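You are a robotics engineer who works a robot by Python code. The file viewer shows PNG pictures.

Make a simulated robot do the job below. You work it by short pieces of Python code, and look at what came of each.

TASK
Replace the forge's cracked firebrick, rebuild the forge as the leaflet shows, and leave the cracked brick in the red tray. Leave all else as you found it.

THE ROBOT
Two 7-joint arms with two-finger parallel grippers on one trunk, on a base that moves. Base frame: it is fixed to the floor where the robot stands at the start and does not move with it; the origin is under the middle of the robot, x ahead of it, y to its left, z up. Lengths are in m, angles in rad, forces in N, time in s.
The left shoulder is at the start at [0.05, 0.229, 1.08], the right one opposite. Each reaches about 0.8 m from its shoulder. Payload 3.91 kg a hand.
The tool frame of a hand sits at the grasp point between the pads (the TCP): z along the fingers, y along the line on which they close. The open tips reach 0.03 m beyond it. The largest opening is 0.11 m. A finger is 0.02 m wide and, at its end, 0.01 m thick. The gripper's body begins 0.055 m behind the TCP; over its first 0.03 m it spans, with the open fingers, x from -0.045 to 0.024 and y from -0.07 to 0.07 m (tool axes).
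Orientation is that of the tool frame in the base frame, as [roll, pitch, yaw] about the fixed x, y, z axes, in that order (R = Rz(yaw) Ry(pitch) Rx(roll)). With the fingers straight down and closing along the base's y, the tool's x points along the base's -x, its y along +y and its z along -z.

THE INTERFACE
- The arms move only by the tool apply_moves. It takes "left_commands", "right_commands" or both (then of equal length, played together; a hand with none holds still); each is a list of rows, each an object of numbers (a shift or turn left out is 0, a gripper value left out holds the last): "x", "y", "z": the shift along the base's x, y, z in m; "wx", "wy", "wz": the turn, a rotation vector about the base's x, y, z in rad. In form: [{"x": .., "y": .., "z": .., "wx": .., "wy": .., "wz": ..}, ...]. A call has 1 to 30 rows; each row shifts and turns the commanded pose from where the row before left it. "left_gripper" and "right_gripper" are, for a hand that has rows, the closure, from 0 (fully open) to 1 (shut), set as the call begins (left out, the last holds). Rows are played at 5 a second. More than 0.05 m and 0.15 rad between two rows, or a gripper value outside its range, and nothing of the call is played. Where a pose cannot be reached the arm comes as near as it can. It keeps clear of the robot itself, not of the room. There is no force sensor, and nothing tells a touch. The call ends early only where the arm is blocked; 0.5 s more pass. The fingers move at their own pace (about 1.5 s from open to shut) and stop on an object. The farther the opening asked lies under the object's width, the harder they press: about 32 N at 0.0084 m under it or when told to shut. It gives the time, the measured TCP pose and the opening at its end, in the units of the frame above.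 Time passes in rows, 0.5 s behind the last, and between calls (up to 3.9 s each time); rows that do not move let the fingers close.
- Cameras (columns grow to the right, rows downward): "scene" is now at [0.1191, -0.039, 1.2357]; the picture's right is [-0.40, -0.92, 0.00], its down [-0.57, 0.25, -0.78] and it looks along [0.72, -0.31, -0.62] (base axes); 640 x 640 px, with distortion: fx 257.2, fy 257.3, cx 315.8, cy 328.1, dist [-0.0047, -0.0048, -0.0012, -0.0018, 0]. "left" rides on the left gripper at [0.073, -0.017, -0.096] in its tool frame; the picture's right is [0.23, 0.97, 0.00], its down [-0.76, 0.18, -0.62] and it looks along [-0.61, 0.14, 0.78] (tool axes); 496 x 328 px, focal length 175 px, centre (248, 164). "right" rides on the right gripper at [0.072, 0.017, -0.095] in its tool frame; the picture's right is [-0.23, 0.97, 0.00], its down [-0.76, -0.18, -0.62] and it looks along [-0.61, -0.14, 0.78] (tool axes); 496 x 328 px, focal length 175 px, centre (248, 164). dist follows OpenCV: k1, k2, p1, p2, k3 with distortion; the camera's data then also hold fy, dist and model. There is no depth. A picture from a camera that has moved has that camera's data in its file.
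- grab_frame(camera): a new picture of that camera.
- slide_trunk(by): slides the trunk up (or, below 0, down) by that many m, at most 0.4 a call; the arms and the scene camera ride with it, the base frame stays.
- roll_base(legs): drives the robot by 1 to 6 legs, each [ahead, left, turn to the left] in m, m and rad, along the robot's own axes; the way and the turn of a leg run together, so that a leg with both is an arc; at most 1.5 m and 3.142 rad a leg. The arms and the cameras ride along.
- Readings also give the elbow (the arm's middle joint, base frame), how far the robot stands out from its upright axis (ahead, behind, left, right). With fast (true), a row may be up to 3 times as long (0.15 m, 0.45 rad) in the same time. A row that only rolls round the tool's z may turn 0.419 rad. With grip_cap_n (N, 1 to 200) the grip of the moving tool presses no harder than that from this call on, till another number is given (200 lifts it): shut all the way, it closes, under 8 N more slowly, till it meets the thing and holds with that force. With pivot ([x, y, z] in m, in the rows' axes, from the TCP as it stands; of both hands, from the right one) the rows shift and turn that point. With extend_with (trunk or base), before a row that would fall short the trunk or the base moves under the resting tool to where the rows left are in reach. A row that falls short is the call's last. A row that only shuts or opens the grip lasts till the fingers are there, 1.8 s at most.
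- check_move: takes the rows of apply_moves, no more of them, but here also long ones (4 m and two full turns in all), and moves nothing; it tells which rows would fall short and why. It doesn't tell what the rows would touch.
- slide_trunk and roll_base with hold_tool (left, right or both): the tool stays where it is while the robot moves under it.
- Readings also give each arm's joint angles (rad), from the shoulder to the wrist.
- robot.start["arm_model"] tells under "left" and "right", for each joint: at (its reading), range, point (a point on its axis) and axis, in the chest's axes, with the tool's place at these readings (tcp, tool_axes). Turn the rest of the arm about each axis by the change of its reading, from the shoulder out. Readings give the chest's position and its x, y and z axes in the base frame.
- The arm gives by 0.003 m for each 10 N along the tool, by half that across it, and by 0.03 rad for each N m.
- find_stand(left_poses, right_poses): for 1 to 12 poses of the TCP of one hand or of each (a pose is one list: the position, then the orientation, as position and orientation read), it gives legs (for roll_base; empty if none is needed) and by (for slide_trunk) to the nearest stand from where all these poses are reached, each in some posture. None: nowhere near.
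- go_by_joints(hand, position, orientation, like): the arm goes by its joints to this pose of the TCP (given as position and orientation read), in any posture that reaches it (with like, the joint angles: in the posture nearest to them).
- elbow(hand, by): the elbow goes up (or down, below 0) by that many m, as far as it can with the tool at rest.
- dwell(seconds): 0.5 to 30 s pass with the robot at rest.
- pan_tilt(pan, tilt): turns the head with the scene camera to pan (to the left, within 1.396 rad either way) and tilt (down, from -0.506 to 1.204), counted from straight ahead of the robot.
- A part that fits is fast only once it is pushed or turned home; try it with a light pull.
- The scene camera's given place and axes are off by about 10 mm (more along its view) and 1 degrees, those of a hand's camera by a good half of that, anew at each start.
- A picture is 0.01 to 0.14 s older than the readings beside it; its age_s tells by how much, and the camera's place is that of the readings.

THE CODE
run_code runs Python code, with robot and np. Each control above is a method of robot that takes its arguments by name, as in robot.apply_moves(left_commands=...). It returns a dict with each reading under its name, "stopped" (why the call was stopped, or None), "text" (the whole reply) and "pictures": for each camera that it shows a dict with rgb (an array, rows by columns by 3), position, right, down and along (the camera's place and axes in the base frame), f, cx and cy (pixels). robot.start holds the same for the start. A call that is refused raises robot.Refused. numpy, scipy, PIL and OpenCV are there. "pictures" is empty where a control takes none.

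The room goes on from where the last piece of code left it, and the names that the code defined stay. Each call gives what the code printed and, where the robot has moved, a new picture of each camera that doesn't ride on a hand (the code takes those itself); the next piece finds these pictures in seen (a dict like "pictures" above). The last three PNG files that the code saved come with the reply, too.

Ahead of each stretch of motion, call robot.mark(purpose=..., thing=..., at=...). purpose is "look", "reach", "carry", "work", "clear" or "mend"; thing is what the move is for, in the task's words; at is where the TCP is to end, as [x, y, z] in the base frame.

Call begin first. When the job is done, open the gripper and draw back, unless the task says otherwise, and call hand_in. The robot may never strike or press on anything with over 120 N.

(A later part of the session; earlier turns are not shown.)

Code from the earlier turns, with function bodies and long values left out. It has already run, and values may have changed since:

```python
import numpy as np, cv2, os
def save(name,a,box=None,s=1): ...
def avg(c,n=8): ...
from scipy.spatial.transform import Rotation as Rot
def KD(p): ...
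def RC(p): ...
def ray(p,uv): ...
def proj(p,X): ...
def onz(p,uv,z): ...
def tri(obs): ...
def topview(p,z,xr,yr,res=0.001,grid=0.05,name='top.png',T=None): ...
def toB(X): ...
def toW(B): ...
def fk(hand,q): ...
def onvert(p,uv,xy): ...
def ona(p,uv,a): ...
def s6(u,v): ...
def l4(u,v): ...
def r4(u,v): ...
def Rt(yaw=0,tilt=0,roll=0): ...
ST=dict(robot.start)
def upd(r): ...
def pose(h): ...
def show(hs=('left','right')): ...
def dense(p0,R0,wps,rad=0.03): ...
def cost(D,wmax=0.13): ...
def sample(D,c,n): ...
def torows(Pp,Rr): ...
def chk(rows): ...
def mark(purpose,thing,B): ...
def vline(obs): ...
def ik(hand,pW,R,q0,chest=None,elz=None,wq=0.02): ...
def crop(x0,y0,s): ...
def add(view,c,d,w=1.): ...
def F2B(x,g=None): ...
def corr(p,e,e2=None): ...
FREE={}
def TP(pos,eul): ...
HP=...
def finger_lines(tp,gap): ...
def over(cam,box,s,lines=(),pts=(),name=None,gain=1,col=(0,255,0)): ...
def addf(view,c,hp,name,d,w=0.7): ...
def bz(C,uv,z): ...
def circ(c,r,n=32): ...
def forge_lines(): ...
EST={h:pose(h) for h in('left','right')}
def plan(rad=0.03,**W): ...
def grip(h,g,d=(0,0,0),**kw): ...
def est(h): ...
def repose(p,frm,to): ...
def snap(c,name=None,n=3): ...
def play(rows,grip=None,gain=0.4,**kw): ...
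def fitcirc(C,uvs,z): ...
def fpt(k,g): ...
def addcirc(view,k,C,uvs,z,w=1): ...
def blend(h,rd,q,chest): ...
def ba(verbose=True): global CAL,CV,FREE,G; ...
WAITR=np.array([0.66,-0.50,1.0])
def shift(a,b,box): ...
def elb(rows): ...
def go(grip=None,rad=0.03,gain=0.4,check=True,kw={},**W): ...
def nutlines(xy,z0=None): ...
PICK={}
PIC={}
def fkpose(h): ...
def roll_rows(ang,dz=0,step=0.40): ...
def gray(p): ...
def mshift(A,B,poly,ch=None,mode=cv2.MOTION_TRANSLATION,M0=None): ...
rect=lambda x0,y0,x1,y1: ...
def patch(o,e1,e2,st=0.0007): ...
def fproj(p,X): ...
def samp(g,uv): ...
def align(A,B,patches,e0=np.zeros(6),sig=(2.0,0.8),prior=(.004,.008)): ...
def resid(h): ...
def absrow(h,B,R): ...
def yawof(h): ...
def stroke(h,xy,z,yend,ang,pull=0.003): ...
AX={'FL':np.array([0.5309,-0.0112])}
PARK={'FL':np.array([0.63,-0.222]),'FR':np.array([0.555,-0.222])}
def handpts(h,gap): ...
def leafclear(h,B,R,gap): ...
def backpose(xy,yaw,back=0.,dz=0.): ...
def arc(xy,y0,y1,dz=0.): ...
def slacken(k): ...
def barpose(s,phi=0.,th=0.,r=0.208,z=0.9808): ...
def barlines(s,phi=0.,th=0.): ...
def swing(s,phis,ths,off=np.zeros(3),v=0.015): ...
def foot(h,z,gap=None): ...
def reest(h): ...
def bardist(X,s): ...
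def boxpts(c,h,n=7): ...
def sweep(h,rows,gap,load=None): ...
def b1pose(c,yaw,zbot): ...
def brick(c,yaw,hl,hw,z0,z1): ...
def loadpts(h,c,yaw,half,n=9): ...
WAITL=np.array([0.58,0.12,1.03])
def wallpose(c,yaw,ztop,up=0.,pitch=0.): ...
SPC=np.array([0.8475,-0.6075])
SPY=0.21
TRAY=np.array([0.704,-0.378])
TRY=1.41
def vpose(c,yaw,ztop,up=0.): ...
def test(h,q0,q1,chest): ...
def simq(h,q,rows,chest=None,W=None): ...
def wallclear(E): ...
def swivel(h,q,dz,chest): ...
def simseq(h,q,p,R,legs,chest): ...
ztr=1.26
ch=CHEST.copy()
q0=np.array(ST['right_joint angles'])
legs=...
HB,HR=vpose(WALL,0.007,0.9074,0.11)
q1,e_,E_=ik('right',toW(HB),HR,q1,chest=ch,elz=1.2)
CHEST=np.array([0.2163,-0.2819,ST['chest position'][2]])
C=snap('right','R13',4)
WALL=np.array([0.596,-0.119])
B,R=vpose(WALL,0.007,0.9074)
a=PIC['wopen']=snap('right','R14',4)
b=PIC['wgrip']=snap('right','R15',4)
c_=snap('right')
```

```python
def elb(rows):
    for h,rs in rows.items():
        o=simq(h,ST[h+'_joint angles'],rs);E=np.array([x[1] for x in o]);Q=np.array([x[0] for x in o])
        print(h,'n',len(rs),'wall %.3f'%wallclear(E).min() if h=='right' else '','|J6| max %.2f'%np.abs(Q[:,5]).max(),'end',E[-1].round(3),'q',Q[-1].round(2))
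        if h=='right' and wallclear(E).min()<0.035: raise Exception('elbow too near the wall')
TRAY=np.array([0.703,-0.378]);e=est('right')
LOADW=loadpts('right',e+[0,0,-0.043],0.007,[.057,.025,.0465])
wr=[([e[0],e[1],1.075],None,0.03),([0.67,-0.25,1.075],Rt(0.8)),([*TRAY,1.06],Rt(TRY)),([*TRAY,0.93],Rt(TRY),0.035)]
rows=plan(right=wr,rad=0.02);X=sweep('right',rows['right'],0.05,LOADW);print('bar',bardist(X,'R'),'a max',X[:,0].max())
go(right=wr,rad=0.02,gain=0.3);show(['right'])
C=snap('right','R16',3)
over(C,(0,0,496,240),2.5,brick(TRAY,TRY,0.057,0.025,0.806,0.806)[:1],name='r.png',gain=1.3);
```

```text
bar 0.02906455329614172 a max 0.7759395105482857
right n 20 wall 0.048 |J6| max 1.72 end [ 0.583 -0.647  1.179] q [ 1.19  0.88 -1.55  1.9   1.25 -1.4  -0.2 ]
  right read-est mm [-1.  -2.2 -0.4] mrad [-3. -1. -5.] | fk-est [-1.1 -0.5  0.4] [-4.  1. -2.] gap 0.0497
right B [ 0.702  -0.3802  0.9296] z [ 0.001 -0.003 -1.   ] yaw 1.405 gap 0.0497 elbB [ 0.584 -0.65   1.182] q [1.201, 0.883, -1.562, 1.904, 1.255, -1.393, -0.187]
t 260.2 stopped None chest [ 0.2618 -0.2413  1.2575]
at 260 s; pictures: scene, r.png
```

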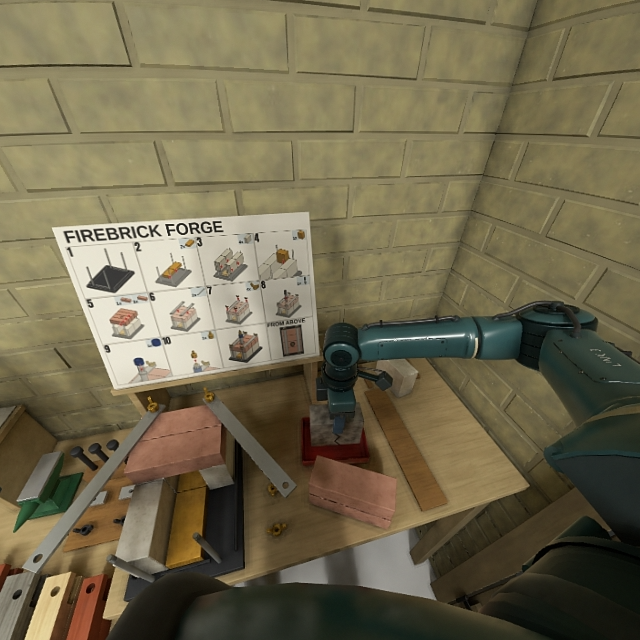

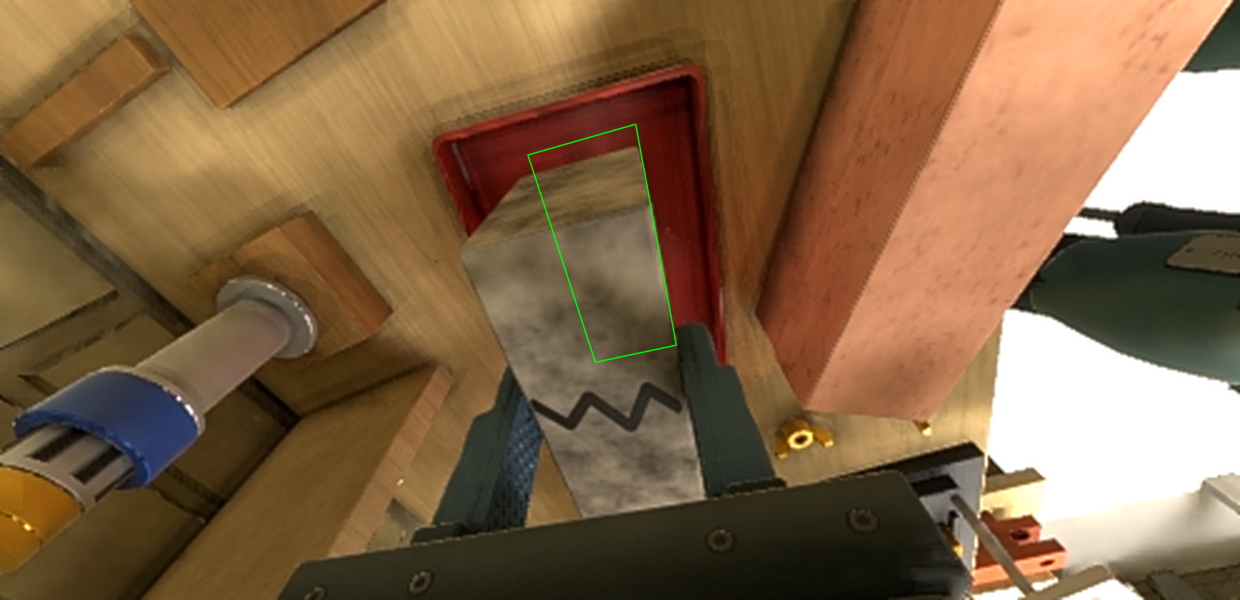

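```python
go(right=[([*TRAY,0.905],Rt(TRY),0.014),([*TRAY,0.8945],Rt(TRY),0.006)],gain=0,check=False);print(resid('right'))
a=snap('right')
```

```text
right read-est mm [-0.   0.4  4.7] mrad [-3. -1. -5.] | fk-est [1.  0.7 5.1] [-2. -0. -3.] gap 0.0497
[0.0006 0.0006 0.005 ]
at 261 s; pictures: scene
```

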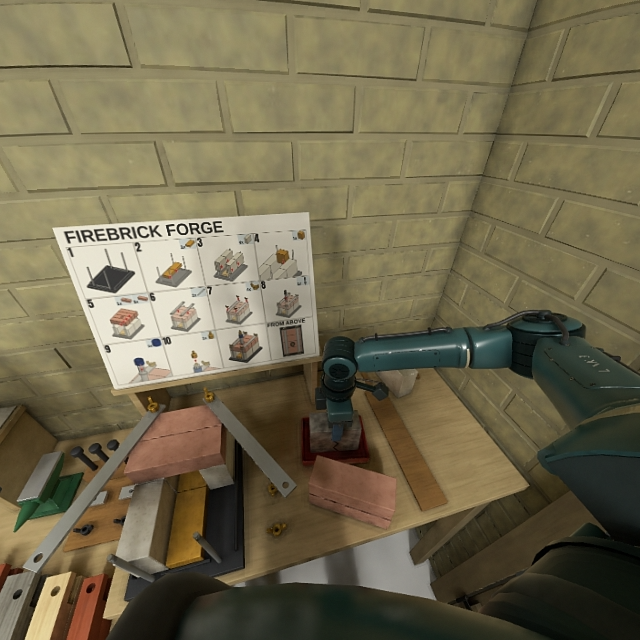

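```python
print(mshift(C,a,rect(200,120,280,190))[0][:,2])
mark('clear','cracked firebrick',[0.765,-0.39,0.958])
grip('right',0.078,(0,0,0.005),gain=0.5)
r=upd(robot.elbow(hand='right',by=-0.14));show(['right']);reest('right')
go(right=[([0.704,-0.378,0.947],Rt(TRY),0.025),([0.765,-0.39,0.958],Rt(0.3,0.45))],rad=0.012);show(['right'])
```

```text
[-0.0016 -0.0131]
  right read-est mm [0.4 0.6 0. ] mrad [-1. -1. -5.] | fk-est [ 0.6  0.9 -0. ] [-2.  0. -2.] gap 0.078
right B [ 0.7043 -0.3786  0.8984] z [-0.004  0.001 -1.   ] yaw 1.413 gap 0.078 elbB [ 0.507 -0.595  1.029] q [0.456, 0.592, -0.639, 1.847, 0.759, -1.829, -0.534]
t 263.9 stopped None chest [ 0.2615 -0.2408  1.2573]
right n 13 wall 0.041 |J6| max 1.79 end [ 0.495 -0.63   1.044] q [ 0.42  0.71 -0.54  2.01  0.62 -1.53  0.56]
  right read-est mm [ 0.1  0.1 -0.9] mrad [ 3. -3. -5.] | fk-est [0.3 0.4 0. ] [ 3. -4. -6.] gap 0.078
right B [ 0.7651 -0.3899  0.9571] z [ 0.419  0.129 -0.899] yaw 0.295 gap 0.078 elbB [ 0.485 -0.617  1.03 ] q [0.374, 0.653, -0.471, 2.005, 0.574, -1.56, 0.513]
t 266.8 stopped None chest [ 0.2616 -0.2409  1.2573]
at 267 s; pictures: scene
```

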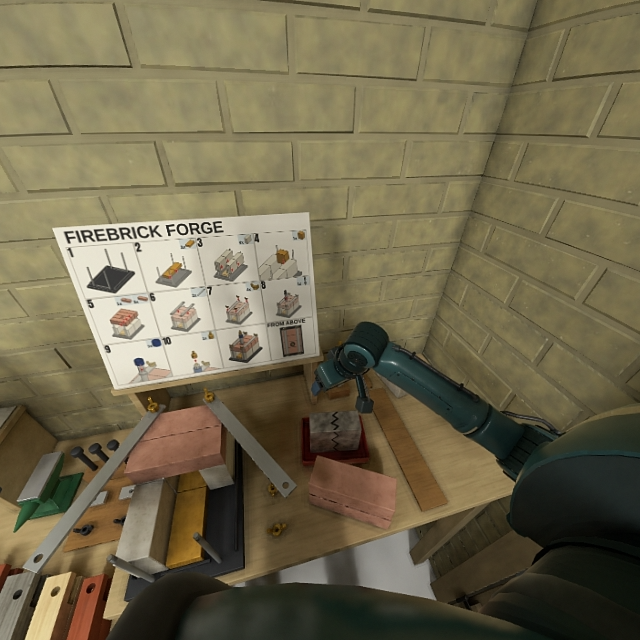

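```python
Pp=np.array([FREE[k][:2] for k in('spA','spB','spD','spE')]);SPC=Pp.mean(0);d=(Pp[0]+Pp[1]-Pp[2]-Pp[3]);SPY=np.arctan2(d[1],d[0]);print(SPC,SPY)
mark('reach','spare firebrick',wallpose(SPC,SPY,0.893)[0])
r=upd(robot.elbow(hand='right',by=-0.06));show(['right'])
go(right=[([0.785,-0.52,0.955],Rt(0.25,0.5)),wallpose(SPC,SPY,0.893,0.05)],rad=0.04);show(['right'])
C=snap('right','R17',5)
over(C,(150,20,350,200),6,brick(SPC,SPY,0.057,0.025,0.803,0.893)+foot('right',0.893),name='r.png',gain=1.1);
```

```text
[ 0.8449 -0.6059] 0.19730186316297343
right B [ 0.765  -0.3903  0.9569] z [ 0.419  0.13  -0.899] yaw 0.297 gap 0.078 elbB [ 0.455 -0.522  0.971] q [0.241, 0.274, -0.14, 2.004, 0.295, -1.733, 0.138]
t 268.1 stopped None chest [ 0.2615 -0.2412  1.2586]
right n 8 wall 0.070 |J6| max 1.72 end [ 0.491 -0.606  1.024] q [ 0.38  0.57  0.15  1.49  0.57 -1.61 -0.2 ]
  right read-est mm [-0.7  0.5  1.2] mrad [ 3.  3. -1.] | fk-est [0.1 0.1 1.2] [ 1.  3. -1.] gap 0.078
right B [ 0.8394 -0.6064  0.9422] z [ 0.334  0.069 -0.94 ] yaw 0.196 gap 0.078 elbB [ 0.493 -0.608  1.026] q [0.38, 0.581, 0.141, 1.484, 0.579, -1.609, -0.187]
t 270.0 stopped None chest [ 0.2614 -0.241   1.2586]
at 270 s; pictures: scene, r.png
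```

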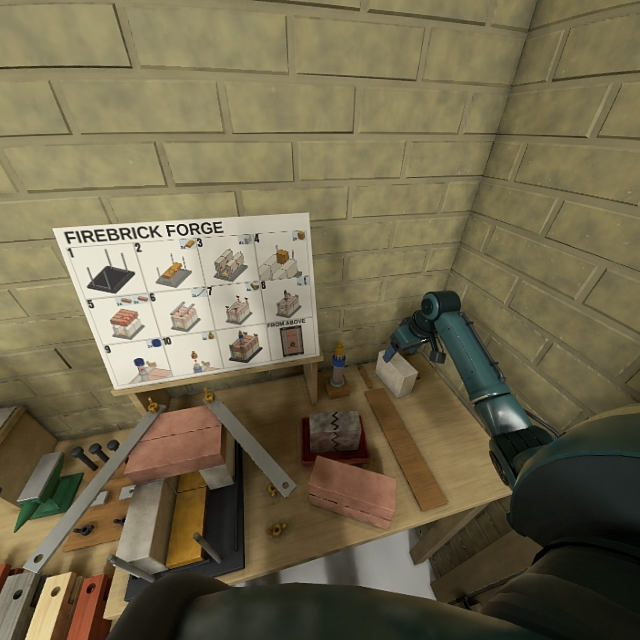

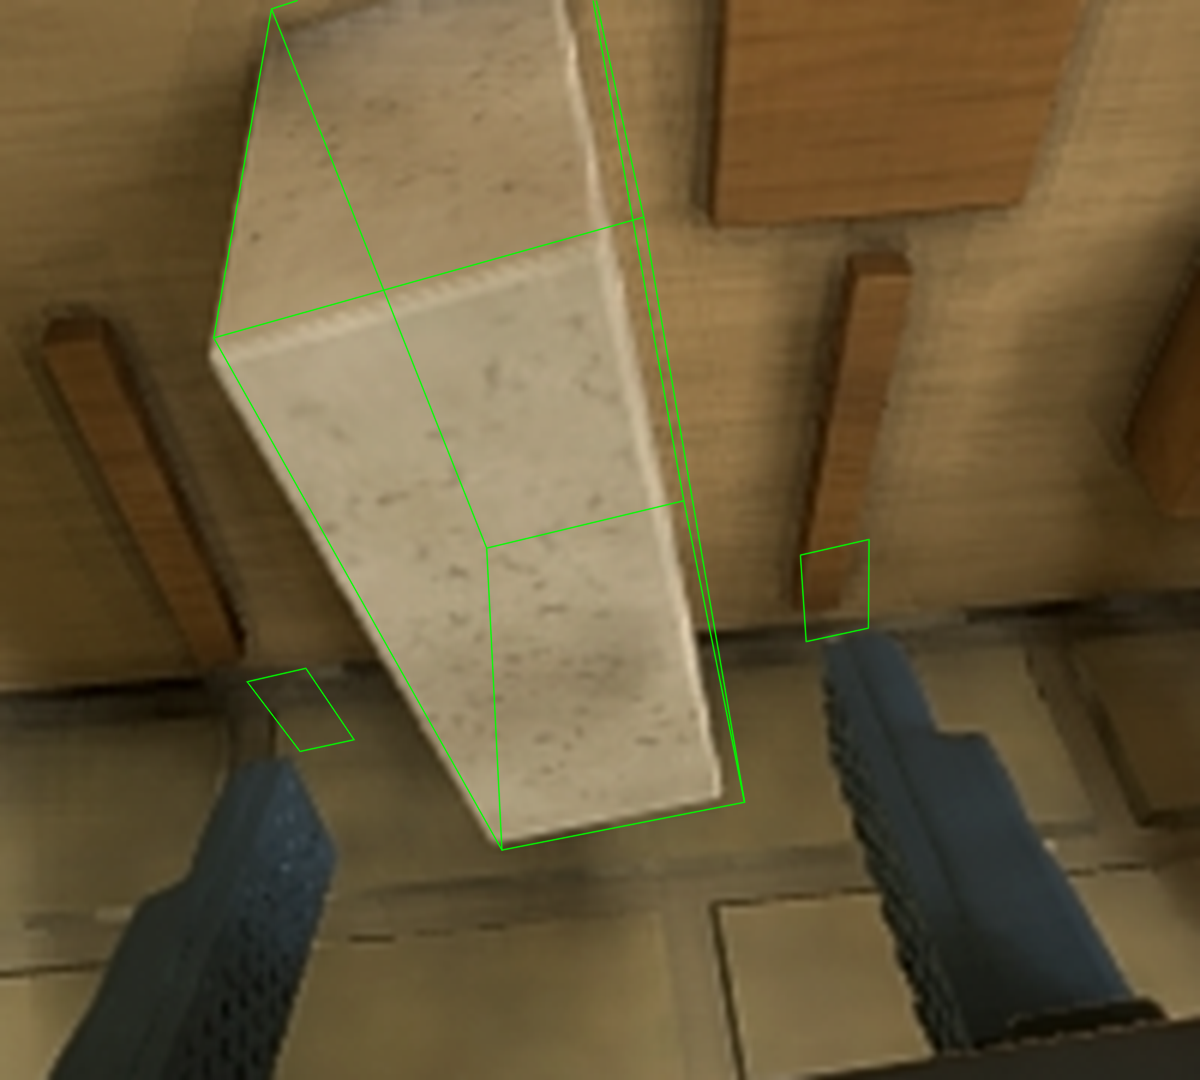

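```python
import inspect
show()
C=snap('right','R18',5)
over(C,(150,20,330,200),5,lines=brick(SPC,SPY,0.057,0.0255,0.803,0.891),name='a.png',gain=1.3)
over(C,(0,0,496,328),2,name='b.png',gain=1.3)
S=snap('scene','S_r1',3)
over(S,(0,0,640,640),1.6,name='c.png')
print(G, PICK, PARK)
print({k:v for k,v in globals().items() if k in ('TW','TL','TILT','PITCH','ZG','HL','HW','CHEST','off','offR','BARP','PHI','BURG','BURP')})
print([k for k in CV])
```

```text
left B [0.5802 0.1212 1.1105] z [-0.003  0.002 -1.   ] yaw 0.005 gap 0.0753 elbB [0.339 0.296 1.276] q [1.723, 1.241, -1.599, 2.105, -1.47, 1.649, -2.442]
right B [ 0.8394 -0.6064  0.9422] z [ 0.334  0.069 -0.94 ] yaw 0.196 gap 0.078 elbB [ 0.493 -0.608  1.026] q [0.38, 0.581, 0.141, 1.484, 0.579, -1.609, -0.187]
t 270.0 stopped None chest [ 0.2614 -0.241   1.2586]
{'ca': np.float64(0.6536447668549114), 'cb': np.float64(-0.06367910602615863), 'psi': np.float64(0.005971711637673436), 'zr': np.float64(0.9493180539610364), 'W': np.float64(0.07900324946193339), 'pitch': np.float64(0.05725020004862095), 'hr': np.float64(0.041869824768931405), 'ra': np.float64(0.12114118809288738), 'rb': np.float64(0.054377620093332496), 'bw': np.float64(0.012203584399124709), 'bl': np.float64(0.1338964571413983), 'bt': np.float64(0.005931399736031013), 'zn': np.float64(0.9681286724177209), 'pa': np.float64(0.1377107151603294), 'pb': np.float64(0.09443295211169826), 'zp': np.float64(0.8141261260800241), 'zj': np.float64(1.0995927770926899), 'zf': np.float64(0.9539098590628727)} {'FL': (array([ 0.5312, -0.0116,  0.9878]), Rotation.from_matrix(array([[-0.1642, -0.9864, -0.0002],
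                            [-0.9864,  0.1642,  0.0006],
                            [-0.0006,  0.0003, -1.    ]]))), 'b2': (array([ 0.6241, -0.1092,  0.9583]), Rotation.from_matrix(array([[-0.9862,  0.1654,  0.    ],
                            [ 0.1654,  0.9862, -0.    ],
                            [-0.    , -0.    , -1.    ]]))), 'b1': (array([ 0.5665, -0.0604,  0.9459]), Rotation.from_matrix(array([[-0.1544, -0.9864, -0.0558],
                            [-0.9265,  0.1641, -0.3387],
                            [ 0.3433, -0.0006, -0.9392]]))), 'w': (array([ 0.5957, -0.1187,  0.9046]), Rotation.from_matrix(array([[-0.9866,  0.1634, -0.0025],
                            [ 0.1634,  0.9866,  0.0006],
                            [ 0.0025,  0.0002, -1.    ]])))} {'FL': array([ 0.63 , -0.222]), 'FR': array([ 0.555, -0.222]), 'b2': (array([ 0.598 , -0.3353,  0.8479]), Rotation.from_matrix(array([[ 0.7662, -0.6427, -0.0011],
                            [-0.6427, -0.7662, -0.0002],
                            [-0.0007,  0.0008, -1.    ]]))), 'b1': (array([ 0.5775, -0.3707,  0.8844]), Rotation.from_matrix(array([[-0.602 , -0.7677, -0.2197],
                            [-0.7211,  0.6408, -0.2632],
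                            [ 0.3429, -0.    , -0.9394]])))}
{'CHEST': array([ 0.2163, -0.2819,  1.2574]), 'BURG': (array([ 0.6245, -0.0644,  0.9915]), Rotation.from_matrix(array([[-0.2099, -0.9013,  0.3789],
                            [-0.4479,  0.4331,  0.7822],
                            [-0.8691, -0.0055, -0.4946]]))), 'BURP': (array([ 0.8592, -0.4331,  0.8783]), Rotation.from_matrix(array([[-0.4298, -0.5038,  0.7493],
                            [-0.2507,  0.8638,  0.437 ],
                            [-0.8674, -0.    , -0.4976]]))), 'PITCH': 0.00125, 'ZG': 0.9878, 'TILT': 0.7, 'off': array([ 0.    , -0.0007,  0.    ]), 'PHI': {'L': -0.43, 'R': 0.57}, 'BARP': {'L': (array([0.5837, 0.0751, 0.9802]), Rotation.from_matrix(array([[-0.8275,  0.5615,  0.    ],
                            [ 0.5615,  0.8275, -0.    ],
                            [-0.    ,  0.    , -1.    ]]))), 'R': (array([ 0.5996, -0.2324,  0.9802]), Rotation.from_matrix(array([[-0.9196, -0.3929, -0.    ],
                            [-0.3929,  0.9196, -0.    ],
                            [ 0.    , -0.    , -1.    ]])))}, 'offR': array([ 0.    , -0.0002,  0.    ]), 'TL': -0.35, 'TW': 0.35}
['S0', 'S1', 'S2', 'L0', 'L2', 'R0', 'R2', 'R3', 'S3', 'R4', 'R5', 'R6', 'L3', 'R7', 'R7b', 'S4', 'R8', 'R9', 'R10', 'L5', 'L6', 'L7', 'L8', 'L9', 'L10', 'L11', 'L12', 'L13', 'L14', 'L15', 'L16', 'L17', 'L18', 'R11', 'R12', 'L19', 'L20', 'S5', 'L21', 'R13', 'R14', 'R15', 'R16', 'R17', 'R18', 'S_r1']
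at 270 s; pictures: a.png, b.png, c.png
```

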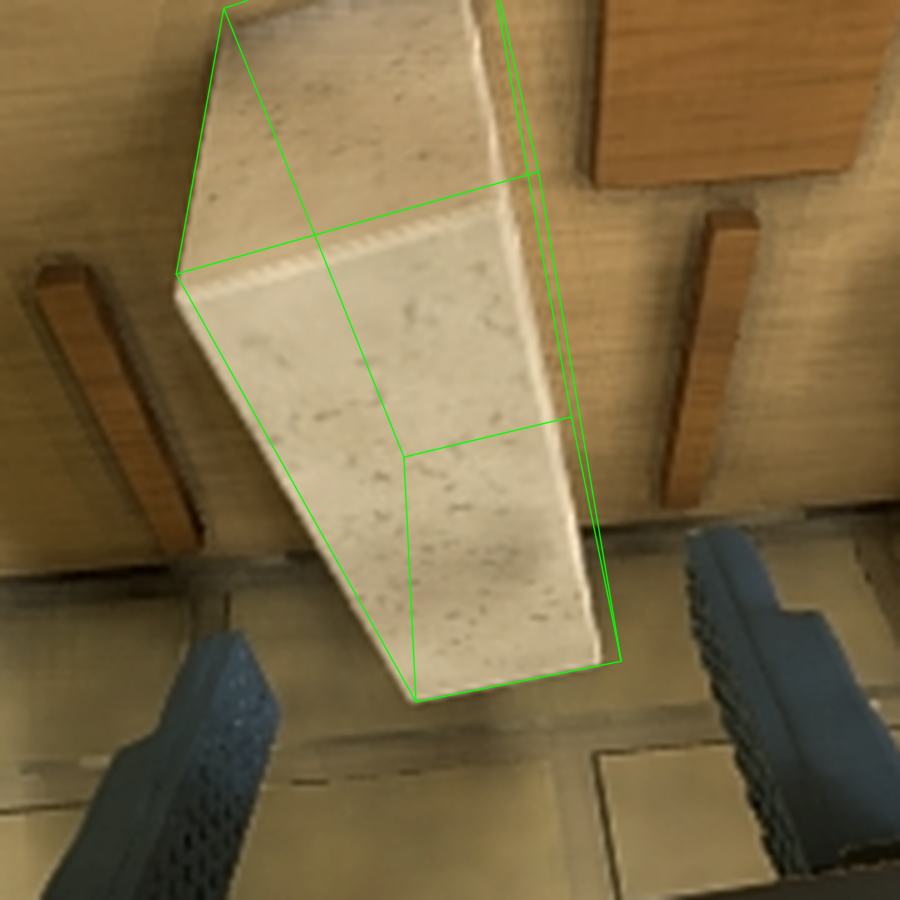

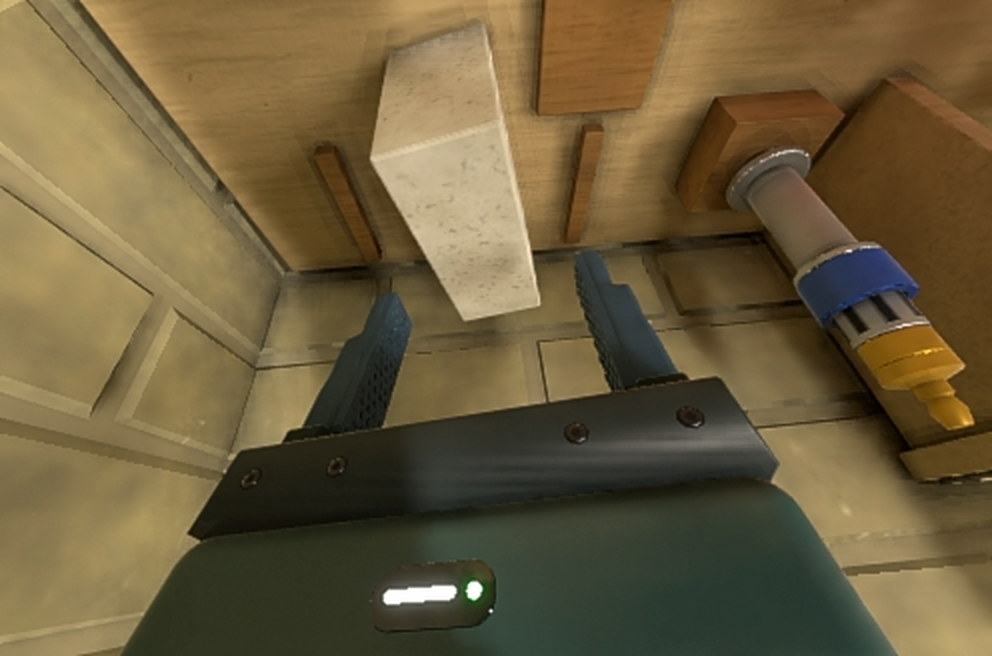

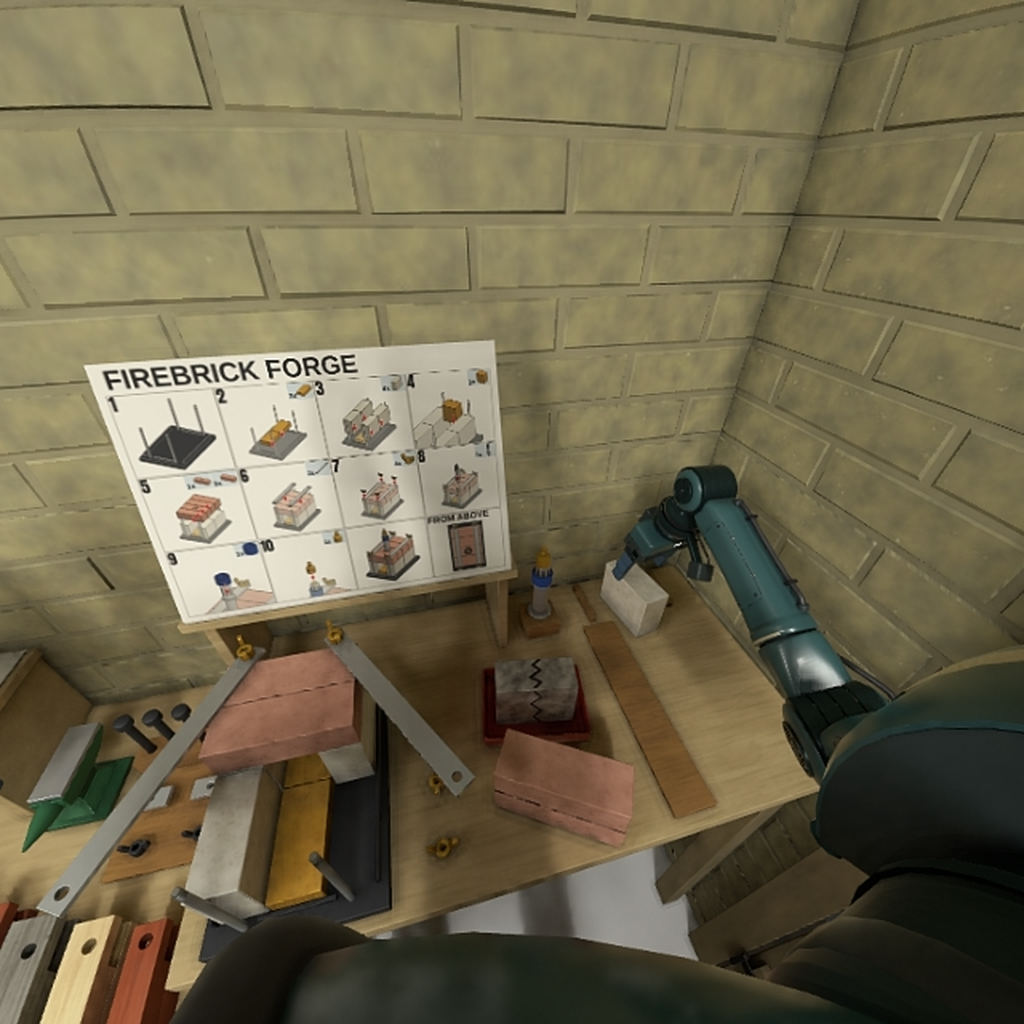

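```python
over(C,(170,0,290,120),8,name='a.png',gain=1.3)
f=crop(150,20,5)
top=[f(175,295),f(505,200),f(602,663),f(413,703)]
for z in (0.887,0.890,0.893):
    P=np.array([bz(C,u,z) for u in top]);print(z,P.round(4).tolist(),'c',P.mean(0).round(4),'w',np.linalg.norm(P[0]-P[1]).round(4),np.linalg.norm(P[2]-P[3]).round(4),'l',np.linalg.norm(P[0]-P[3]).round(4),np.linalg.norm(P[1]-P[2]).round(4),'yaw',np.arctan2(*(P[3]-P[0])[[1,0]]).round(3),np.arctan2(*(P[2]-P[1])[[1,0]]).round(3))
over(S,(360,335,440,415),10,lines=brick(SPC,SPY,0.057,0.0255,0.803,0.891),name='b.png')
over(CV['R16'],(0,0,496,328),2,lines=brick(SPC,SPY,0.057,0.0255,0.803,0.891),name='c.png',gain=1.2)
```

```text
0.887 [[0.7994, -0.6444, 0.887], [0.7894, -0.5961, 0.887], [0.9016, -0.5732, 0.887], [0.9122, -0.6209, 0.887]] c [ 0.8506 -0.6086  0.887 ] w 0.0494 0.0489 l 0.1152 0.1145 yaw 0.205 0.201
0.89 [[0.7976, -0.6435, 0.89], [0.7878, -0.5963, 0.89], [0.8973, -0.574, 0.89], [0.9077, -0.6206, 0.89]] c [ 0.8476 -0.6086  0.89  ] w 0.0482 0.0477 l 0.1124 0.1117 yaw 0.205 0.201
0.893 [[0.7958, -0.6426, 0.893], [0.7862, -0.5966, 0.893], [0.893, -0.5748, 0.893], [0.9031, -0.6202, 0.893]] c [ 0.8445 -0.6086  0.893 ] w 0.047 0.0465 l 0.1096 0.109 yaw 0.205 0.201
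at 270 s; pictures: a.png, b.png, c.png
```

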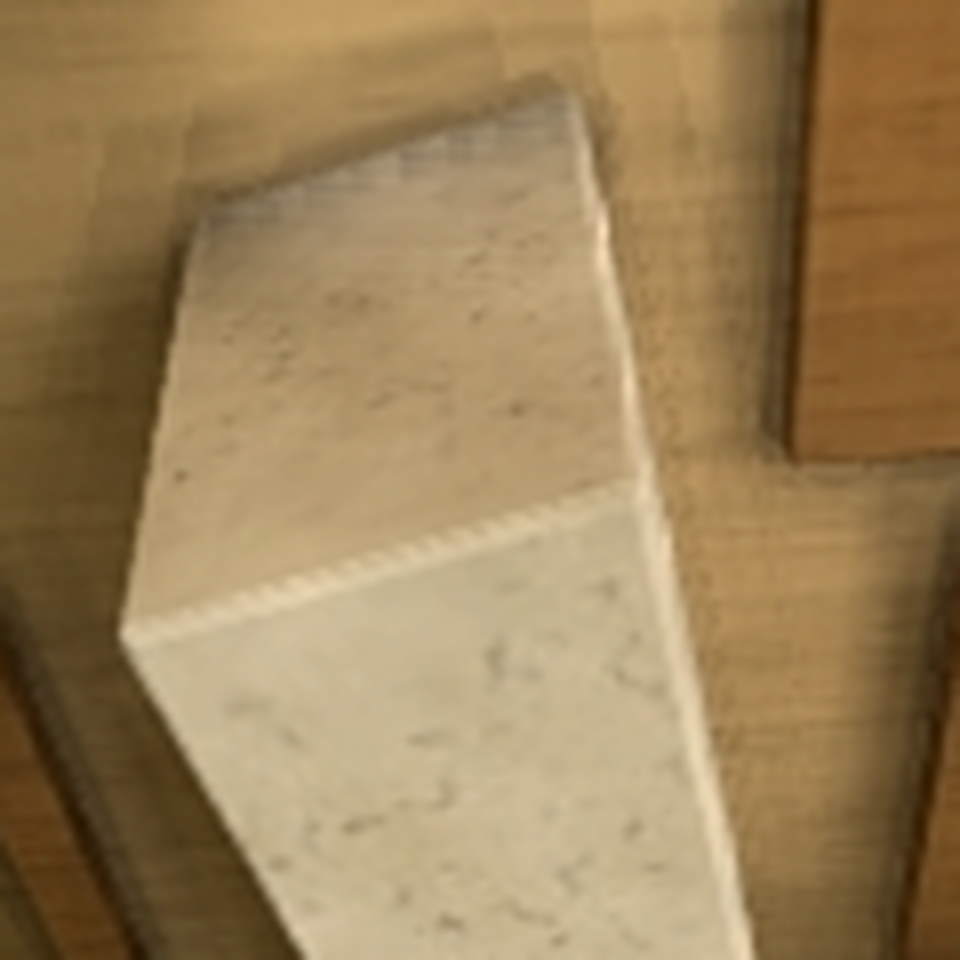

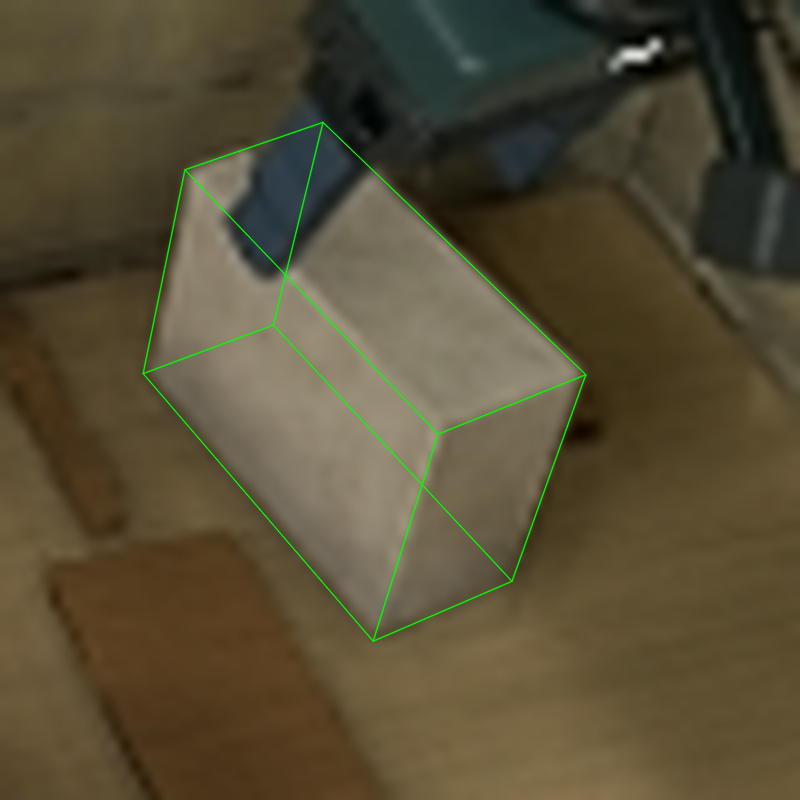

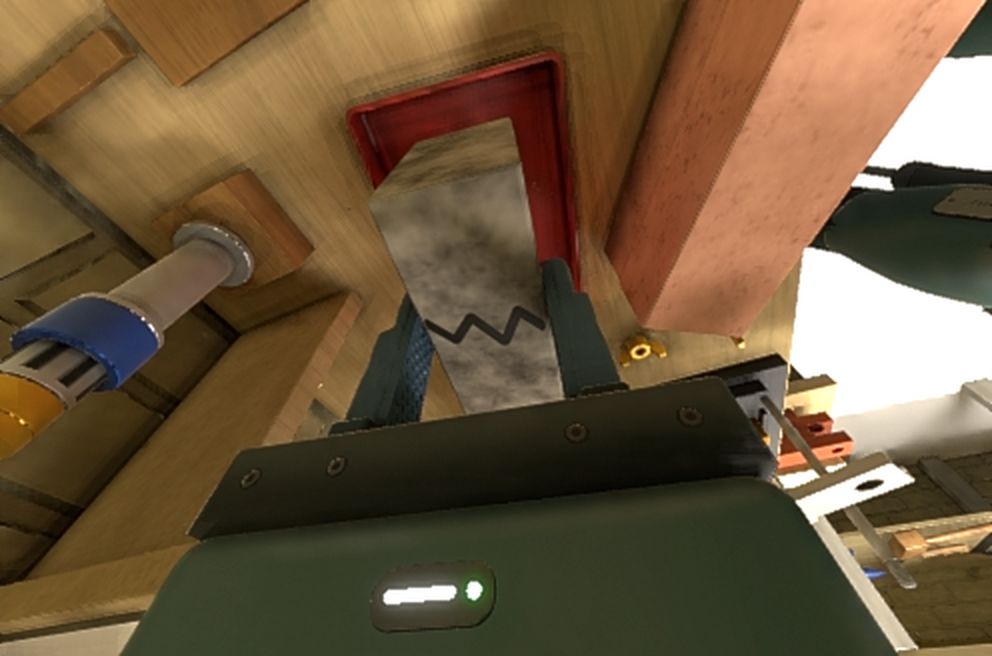

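```python
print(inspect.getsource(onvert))
g=crop(170,0,8)
for z in (0.886,0.887,0.888,0.890):
    P=np.array([bz(C,u,z) for u in [g(120,632),g(655,485)]])
    print(z,[onvert(C,u,p[:2]) for u,p in zip([g(200,210),g(572,88)],P)],np.linalg.norm(P[0]-P[1]))
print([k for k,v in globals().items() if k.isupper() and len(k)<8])
```

```text
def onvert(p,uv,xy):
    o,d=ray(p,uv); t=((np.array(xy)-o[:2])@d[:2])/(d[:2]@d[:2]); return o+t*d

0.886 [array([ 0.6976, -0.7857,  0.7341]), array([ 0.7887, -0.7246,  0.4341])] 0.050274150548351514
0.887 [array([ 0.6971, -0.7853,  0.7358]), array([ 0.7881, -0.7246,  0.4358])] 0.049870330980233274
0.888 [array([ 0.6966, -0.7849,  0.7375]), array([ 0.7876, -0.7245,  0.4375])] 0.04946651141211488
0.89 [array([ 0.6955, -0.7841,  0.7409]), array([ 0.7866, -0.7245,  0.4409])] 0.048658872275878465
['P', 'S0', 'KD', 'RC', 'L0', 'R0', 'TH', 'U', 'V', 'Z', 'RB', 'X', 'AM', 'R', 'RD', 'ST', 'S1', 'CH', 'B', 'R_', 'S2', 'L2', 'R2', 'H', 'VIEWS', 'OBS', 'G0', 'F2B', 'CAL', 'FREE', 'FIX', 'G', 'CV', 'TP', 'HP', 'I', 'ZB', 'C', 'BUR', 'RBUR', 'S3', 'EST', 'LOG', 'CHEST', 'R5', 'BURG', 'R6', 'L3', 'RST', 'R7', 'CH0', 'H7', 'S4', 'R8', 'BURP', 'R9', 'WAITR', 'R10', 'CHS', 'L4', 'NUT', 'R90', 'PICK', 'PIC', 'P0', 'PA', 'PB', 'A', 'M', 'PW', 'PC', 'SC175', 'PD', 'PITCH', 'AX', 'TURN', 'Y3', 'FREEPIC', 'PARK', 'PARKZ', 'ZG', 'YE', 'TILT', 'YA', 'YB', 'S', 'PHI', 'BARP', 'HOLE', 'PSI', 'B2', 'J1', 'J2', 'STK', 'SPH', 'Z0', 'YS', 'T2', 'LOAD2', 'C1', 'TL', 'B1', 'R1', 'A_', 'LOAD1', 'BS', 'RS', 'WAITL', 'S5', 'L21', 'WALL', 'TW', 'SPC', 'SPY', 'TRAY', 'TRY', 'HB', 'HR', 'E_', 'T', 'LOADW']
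at 270 s; pictures: none, as the robot has not moved
```

```python
for z in (0.886,0.887,0.888,0.890):
    P=np.array([bz(C,u,z) for u in [g(120,632),g(655,485)]])
    print(z,[toB(onvert(C,u,toW(p)[:2])).round(4) for u,p in zip([g(200,210),g(572,88)],P)],np.linalg.norm(P[0]-P[1]))
# cracked brick in R13..R16
for k in ['R13','R14','R15','R16']:
    print(k,toB(HP[k][0][0]).round(4),HP[k][1])
print(LOADW.min(0),LOADW.max(0)); print(HB,HR,TRAY,TRY,WAITR,WAITL)
over(CV['R13'],(120,0,380,220),4,lines=brick(WALL,0.007,0.057,0.025,0.8174,0.9074),name='a.png')
over(CV['R14'],(120,0,380,220),4,lines=brick(WALL,0.007,0.057,0.025,0.8174,0.9074),name='b.png')
```

```text
0.886 [array([ 0.8003, -0.6441,  0.7954]), array([ 0.7905, -0.5966,  0.7957])] 0.050274150548351514
0.887 [array([ 0.7997, -0.6438,  0.7972]), array([ 0.79  , -0.5967,  0.7974])] 0.049870330980233274
0.888 [array([ 0.7991, -0.6435,  0.7989]), array([ 0.7895, -0.5968,  0.7991])] 0.04946651141211488
0.89 [array([ 0.7979, -0.6429,  0.8024]), array([ 0.7884, -0.5969,  0.8026])] 0.048658872275878465
R13 [ 0.5959 -0.1196  1.0142] 0.0804
R14 [ 0.5957 -0.1187  0.9046] 0.0703
R15 [ 0.5957 -0.1187  0.9046] 0.0497
R16 [ 0.7027 -0.3783  0.93  ] 0.0497
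[-0.0572 -0.0251 -0.0036] [0.057  0.025  0.0896]
[ 0.5955 -0.1192  1.0144] Rotation.from_matrix(array([[-0.9864,  0.1643,  0.    ],
                            [ 0.1643,  0.9864,  0.    ],
                            [ 0.    ,  0.    , -1.    ]])) [ 0.703 -0.378] 1.41 [ 0.66 -0.5   1.  ] [0.58 0.12 1.03]
at 270 s; pictures: a.png, b.png
```

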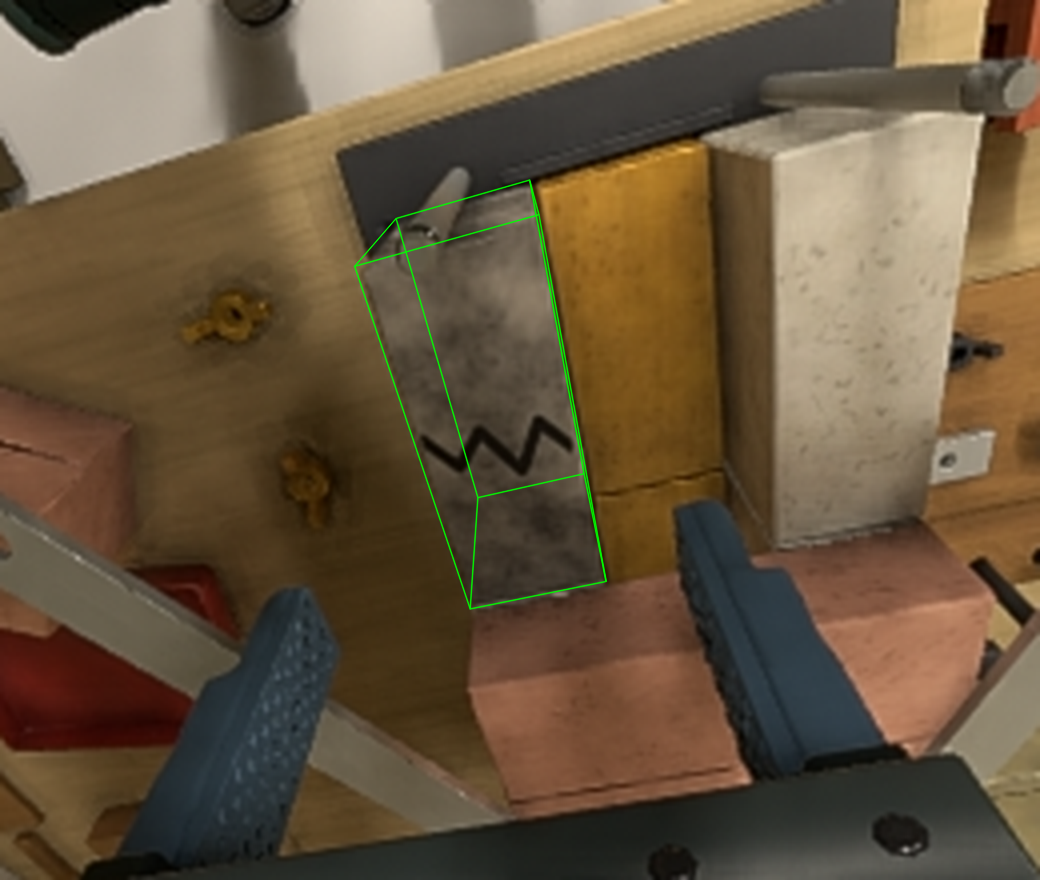

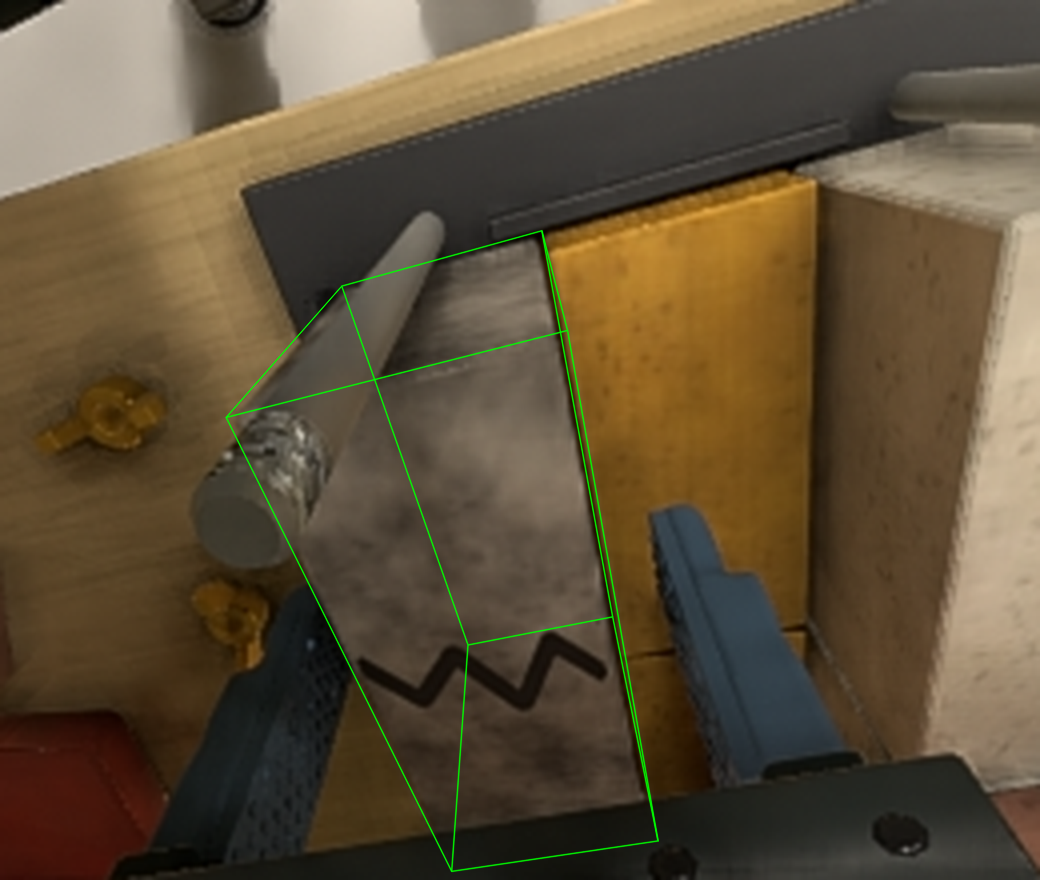

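```python
SPC=np.array([0.8503,-0.6086]);SPY=0.203;SPZ=0.8872
Bs,Rs=wallpose(SPC,SPY,SPZ)
mark('reach','spare firebrick',Bs)
go(right=[(Bs+[-0.001,0,0.03],Rs,0.025),(Bs,Rs,0.015)],gain=0.5)
C1_=snap('right','R19',3)
over(C1_,(120,0,380,220),4,lines=brick(SPC,SPY,0.057,0.025,SPZ-0.09,SPZ),name='a.png',gain=1.2)
print(est('right'),Bs)
```

```text
right n 5 wall 0.068 |J6| max 1.59 end [ 0.486 -0.599  1.017] q [ 0.35  0.54  0.12  1.35  0.56 -1.45 -0.25]
  right read-est mm [ 0.4  0.7 -0.9] mrad [1. 4. 0.] | fk-est [-0.6  0.3 -0.6] [ 0.  4. -1.] gap 0.078
[ 0.8453 -0.6094  0.8849] [ 0.8454 -0.6096  0.8852]
at 271 s; pictures: scene, a.png
```

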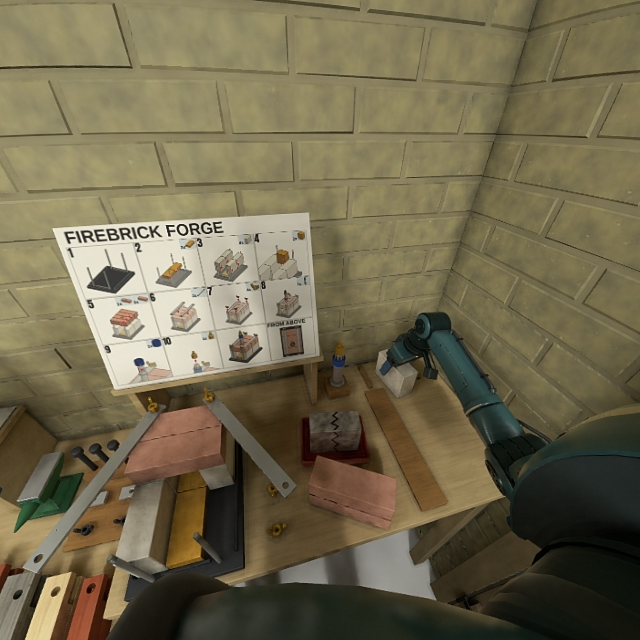

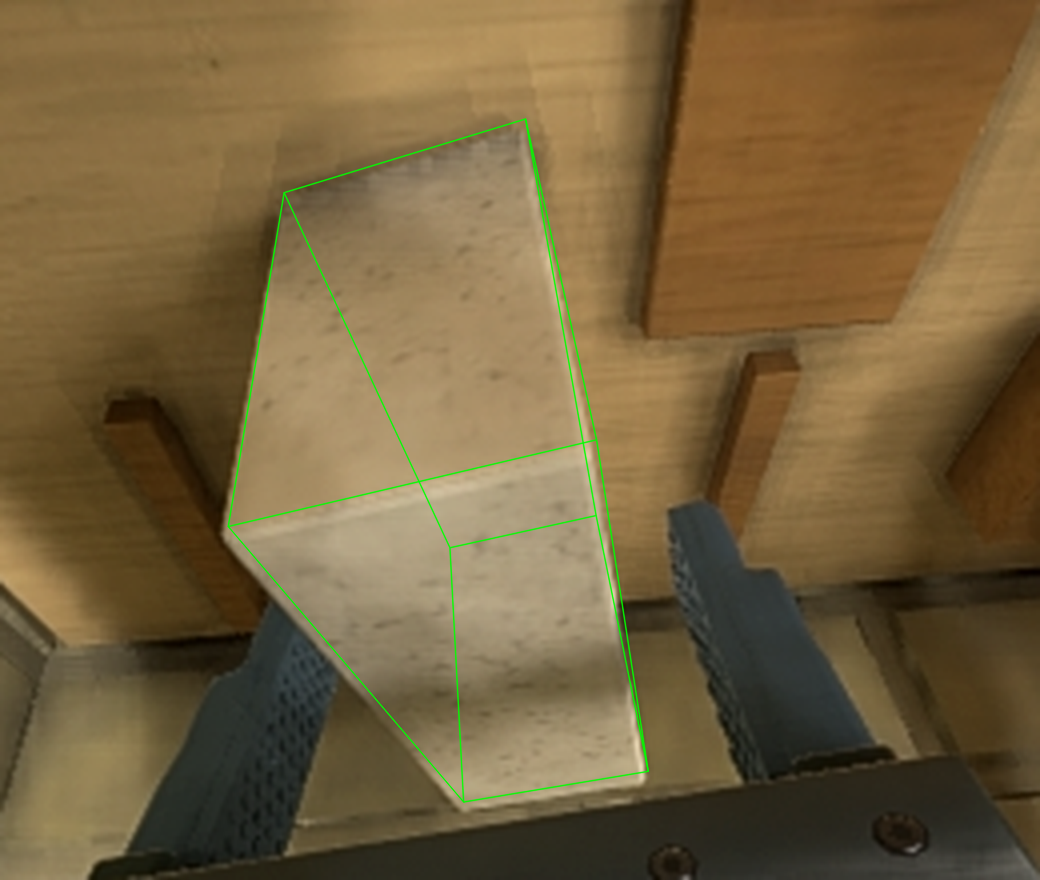

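```python
grip('right',0,d=(0,-0.0005,0),gain=0.3)
C2_=snap('right','R20',4)
over(C2_,(120,0,380,220),4,lines=brick(SPC,SPY,0.057,0.025,SPZ-0.09,SPZ),name='a.png',gain=1.2)
LOADS=loadpts('right',np.array([*SPC,SPZ-0.045]),SPY,[0.057,0.025,0.045])
Bw,Rw=wallpose(WALL,0.007,0.9074,up=0.10)
path=[(est('right')+[-0.002,0,0.03],None,0.03),(np.array([0.80,-0.585,0.975]),Rt(0.2,0.50)),(np.array([0.745,-0.47,1.035]),Rt(0.4,0.62)),(np.array([0.69,-0.30,1.075]),Rt(0.55,0.62)),(np.array([0.615,-0.165,1.08]),Rt(0.25,0.45)),(wallpose(WALL,0.007,0.9074,up=0.158)[0],Rw)]
rows=plan(right=path,rad=0.04);elb(rows);print(chk(rows),len(rows['right']))
X=sweep('right',rows['right'],0.05,LOADS)
def boxd(X,c,yaw,half):
    Y=Rot.from_euler('z',-yaw).apply(X-c);return np.linalg.norm(np.maximum(np.abs(Y)-half,0),axis=1).min()
def obst(X):
    Xl=X[(X[:,1]>-0.385)&(X[:,1]<0.075)]
    d1=np.where(Xl[:,2]>=1.0,(0.805+0.327*(Xl[:,2]-1.0)-Xl[:,0])*0.95,np.hypot(np.maximum(0.805-Xl[:,0],0),np.maximum(0.983-Xl[:,2],0))).min() if len(Xl) else 9
    return dict(burner=boxd(X,np.array([0.8592,-0.4331,0.90]),0,[0.022,0.022,0.10]),cracked=boxd(X,np.array([0.703,-0.378,0.855]),1.41,[0.057,0.025,0.05]),barR=bardist(X,'R'),barL=bardist(X,'L'),leaf=d1,rodFR=boxd(X,np.array([*AX['FR'],0.89]),0,[0.004,0.004,0.073]),rodFL=boxd(X,np.array([*AX['FL'],0.89]),0,[0.004,0.004,0.073]),roof=boxd(X,np.array([0.709,-0.0637,0.928]),0.007,[0.057,0.079,0.0213]),stack=boxd(X,np.array([0.575,-0.375,0.845]),1.047,[0.029,0.079,0.045]),zmin=X[:,2].min())
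print({k:round(v,4) for k,v in obst(X).items()})
```

```text
right read-est mm [-0.6  1.7 -0.8] mrad [ 0. -2. -2.] | fk-est [0.2 0.2 0. ] [-2. -2. -2.] gap 0.0501
right n 19 wall 0.064 |J6| max 1.79 end [ 0.652 -0.392  1.226] q [ 1.47  0.02 -1.55  1.92  1.17 -1.79  2.02]
every row is in reach 19
{'burner': np.float64(0.0064), 'cracked': np.float64(0.0343), 'barR': np.float64(0.025), 'barL': np.float64(0.1153), 'leaf': np.float64(0.0), 'rodFR': np.float64(0.0132), 'rodFL': np.float64(0.0804), 'roof': np.float64(0.0266), 'stack': np.float64(0.0696), 'zmin': np.float64(0.7996)}
at 273 s; pictures: scene, a.png
```

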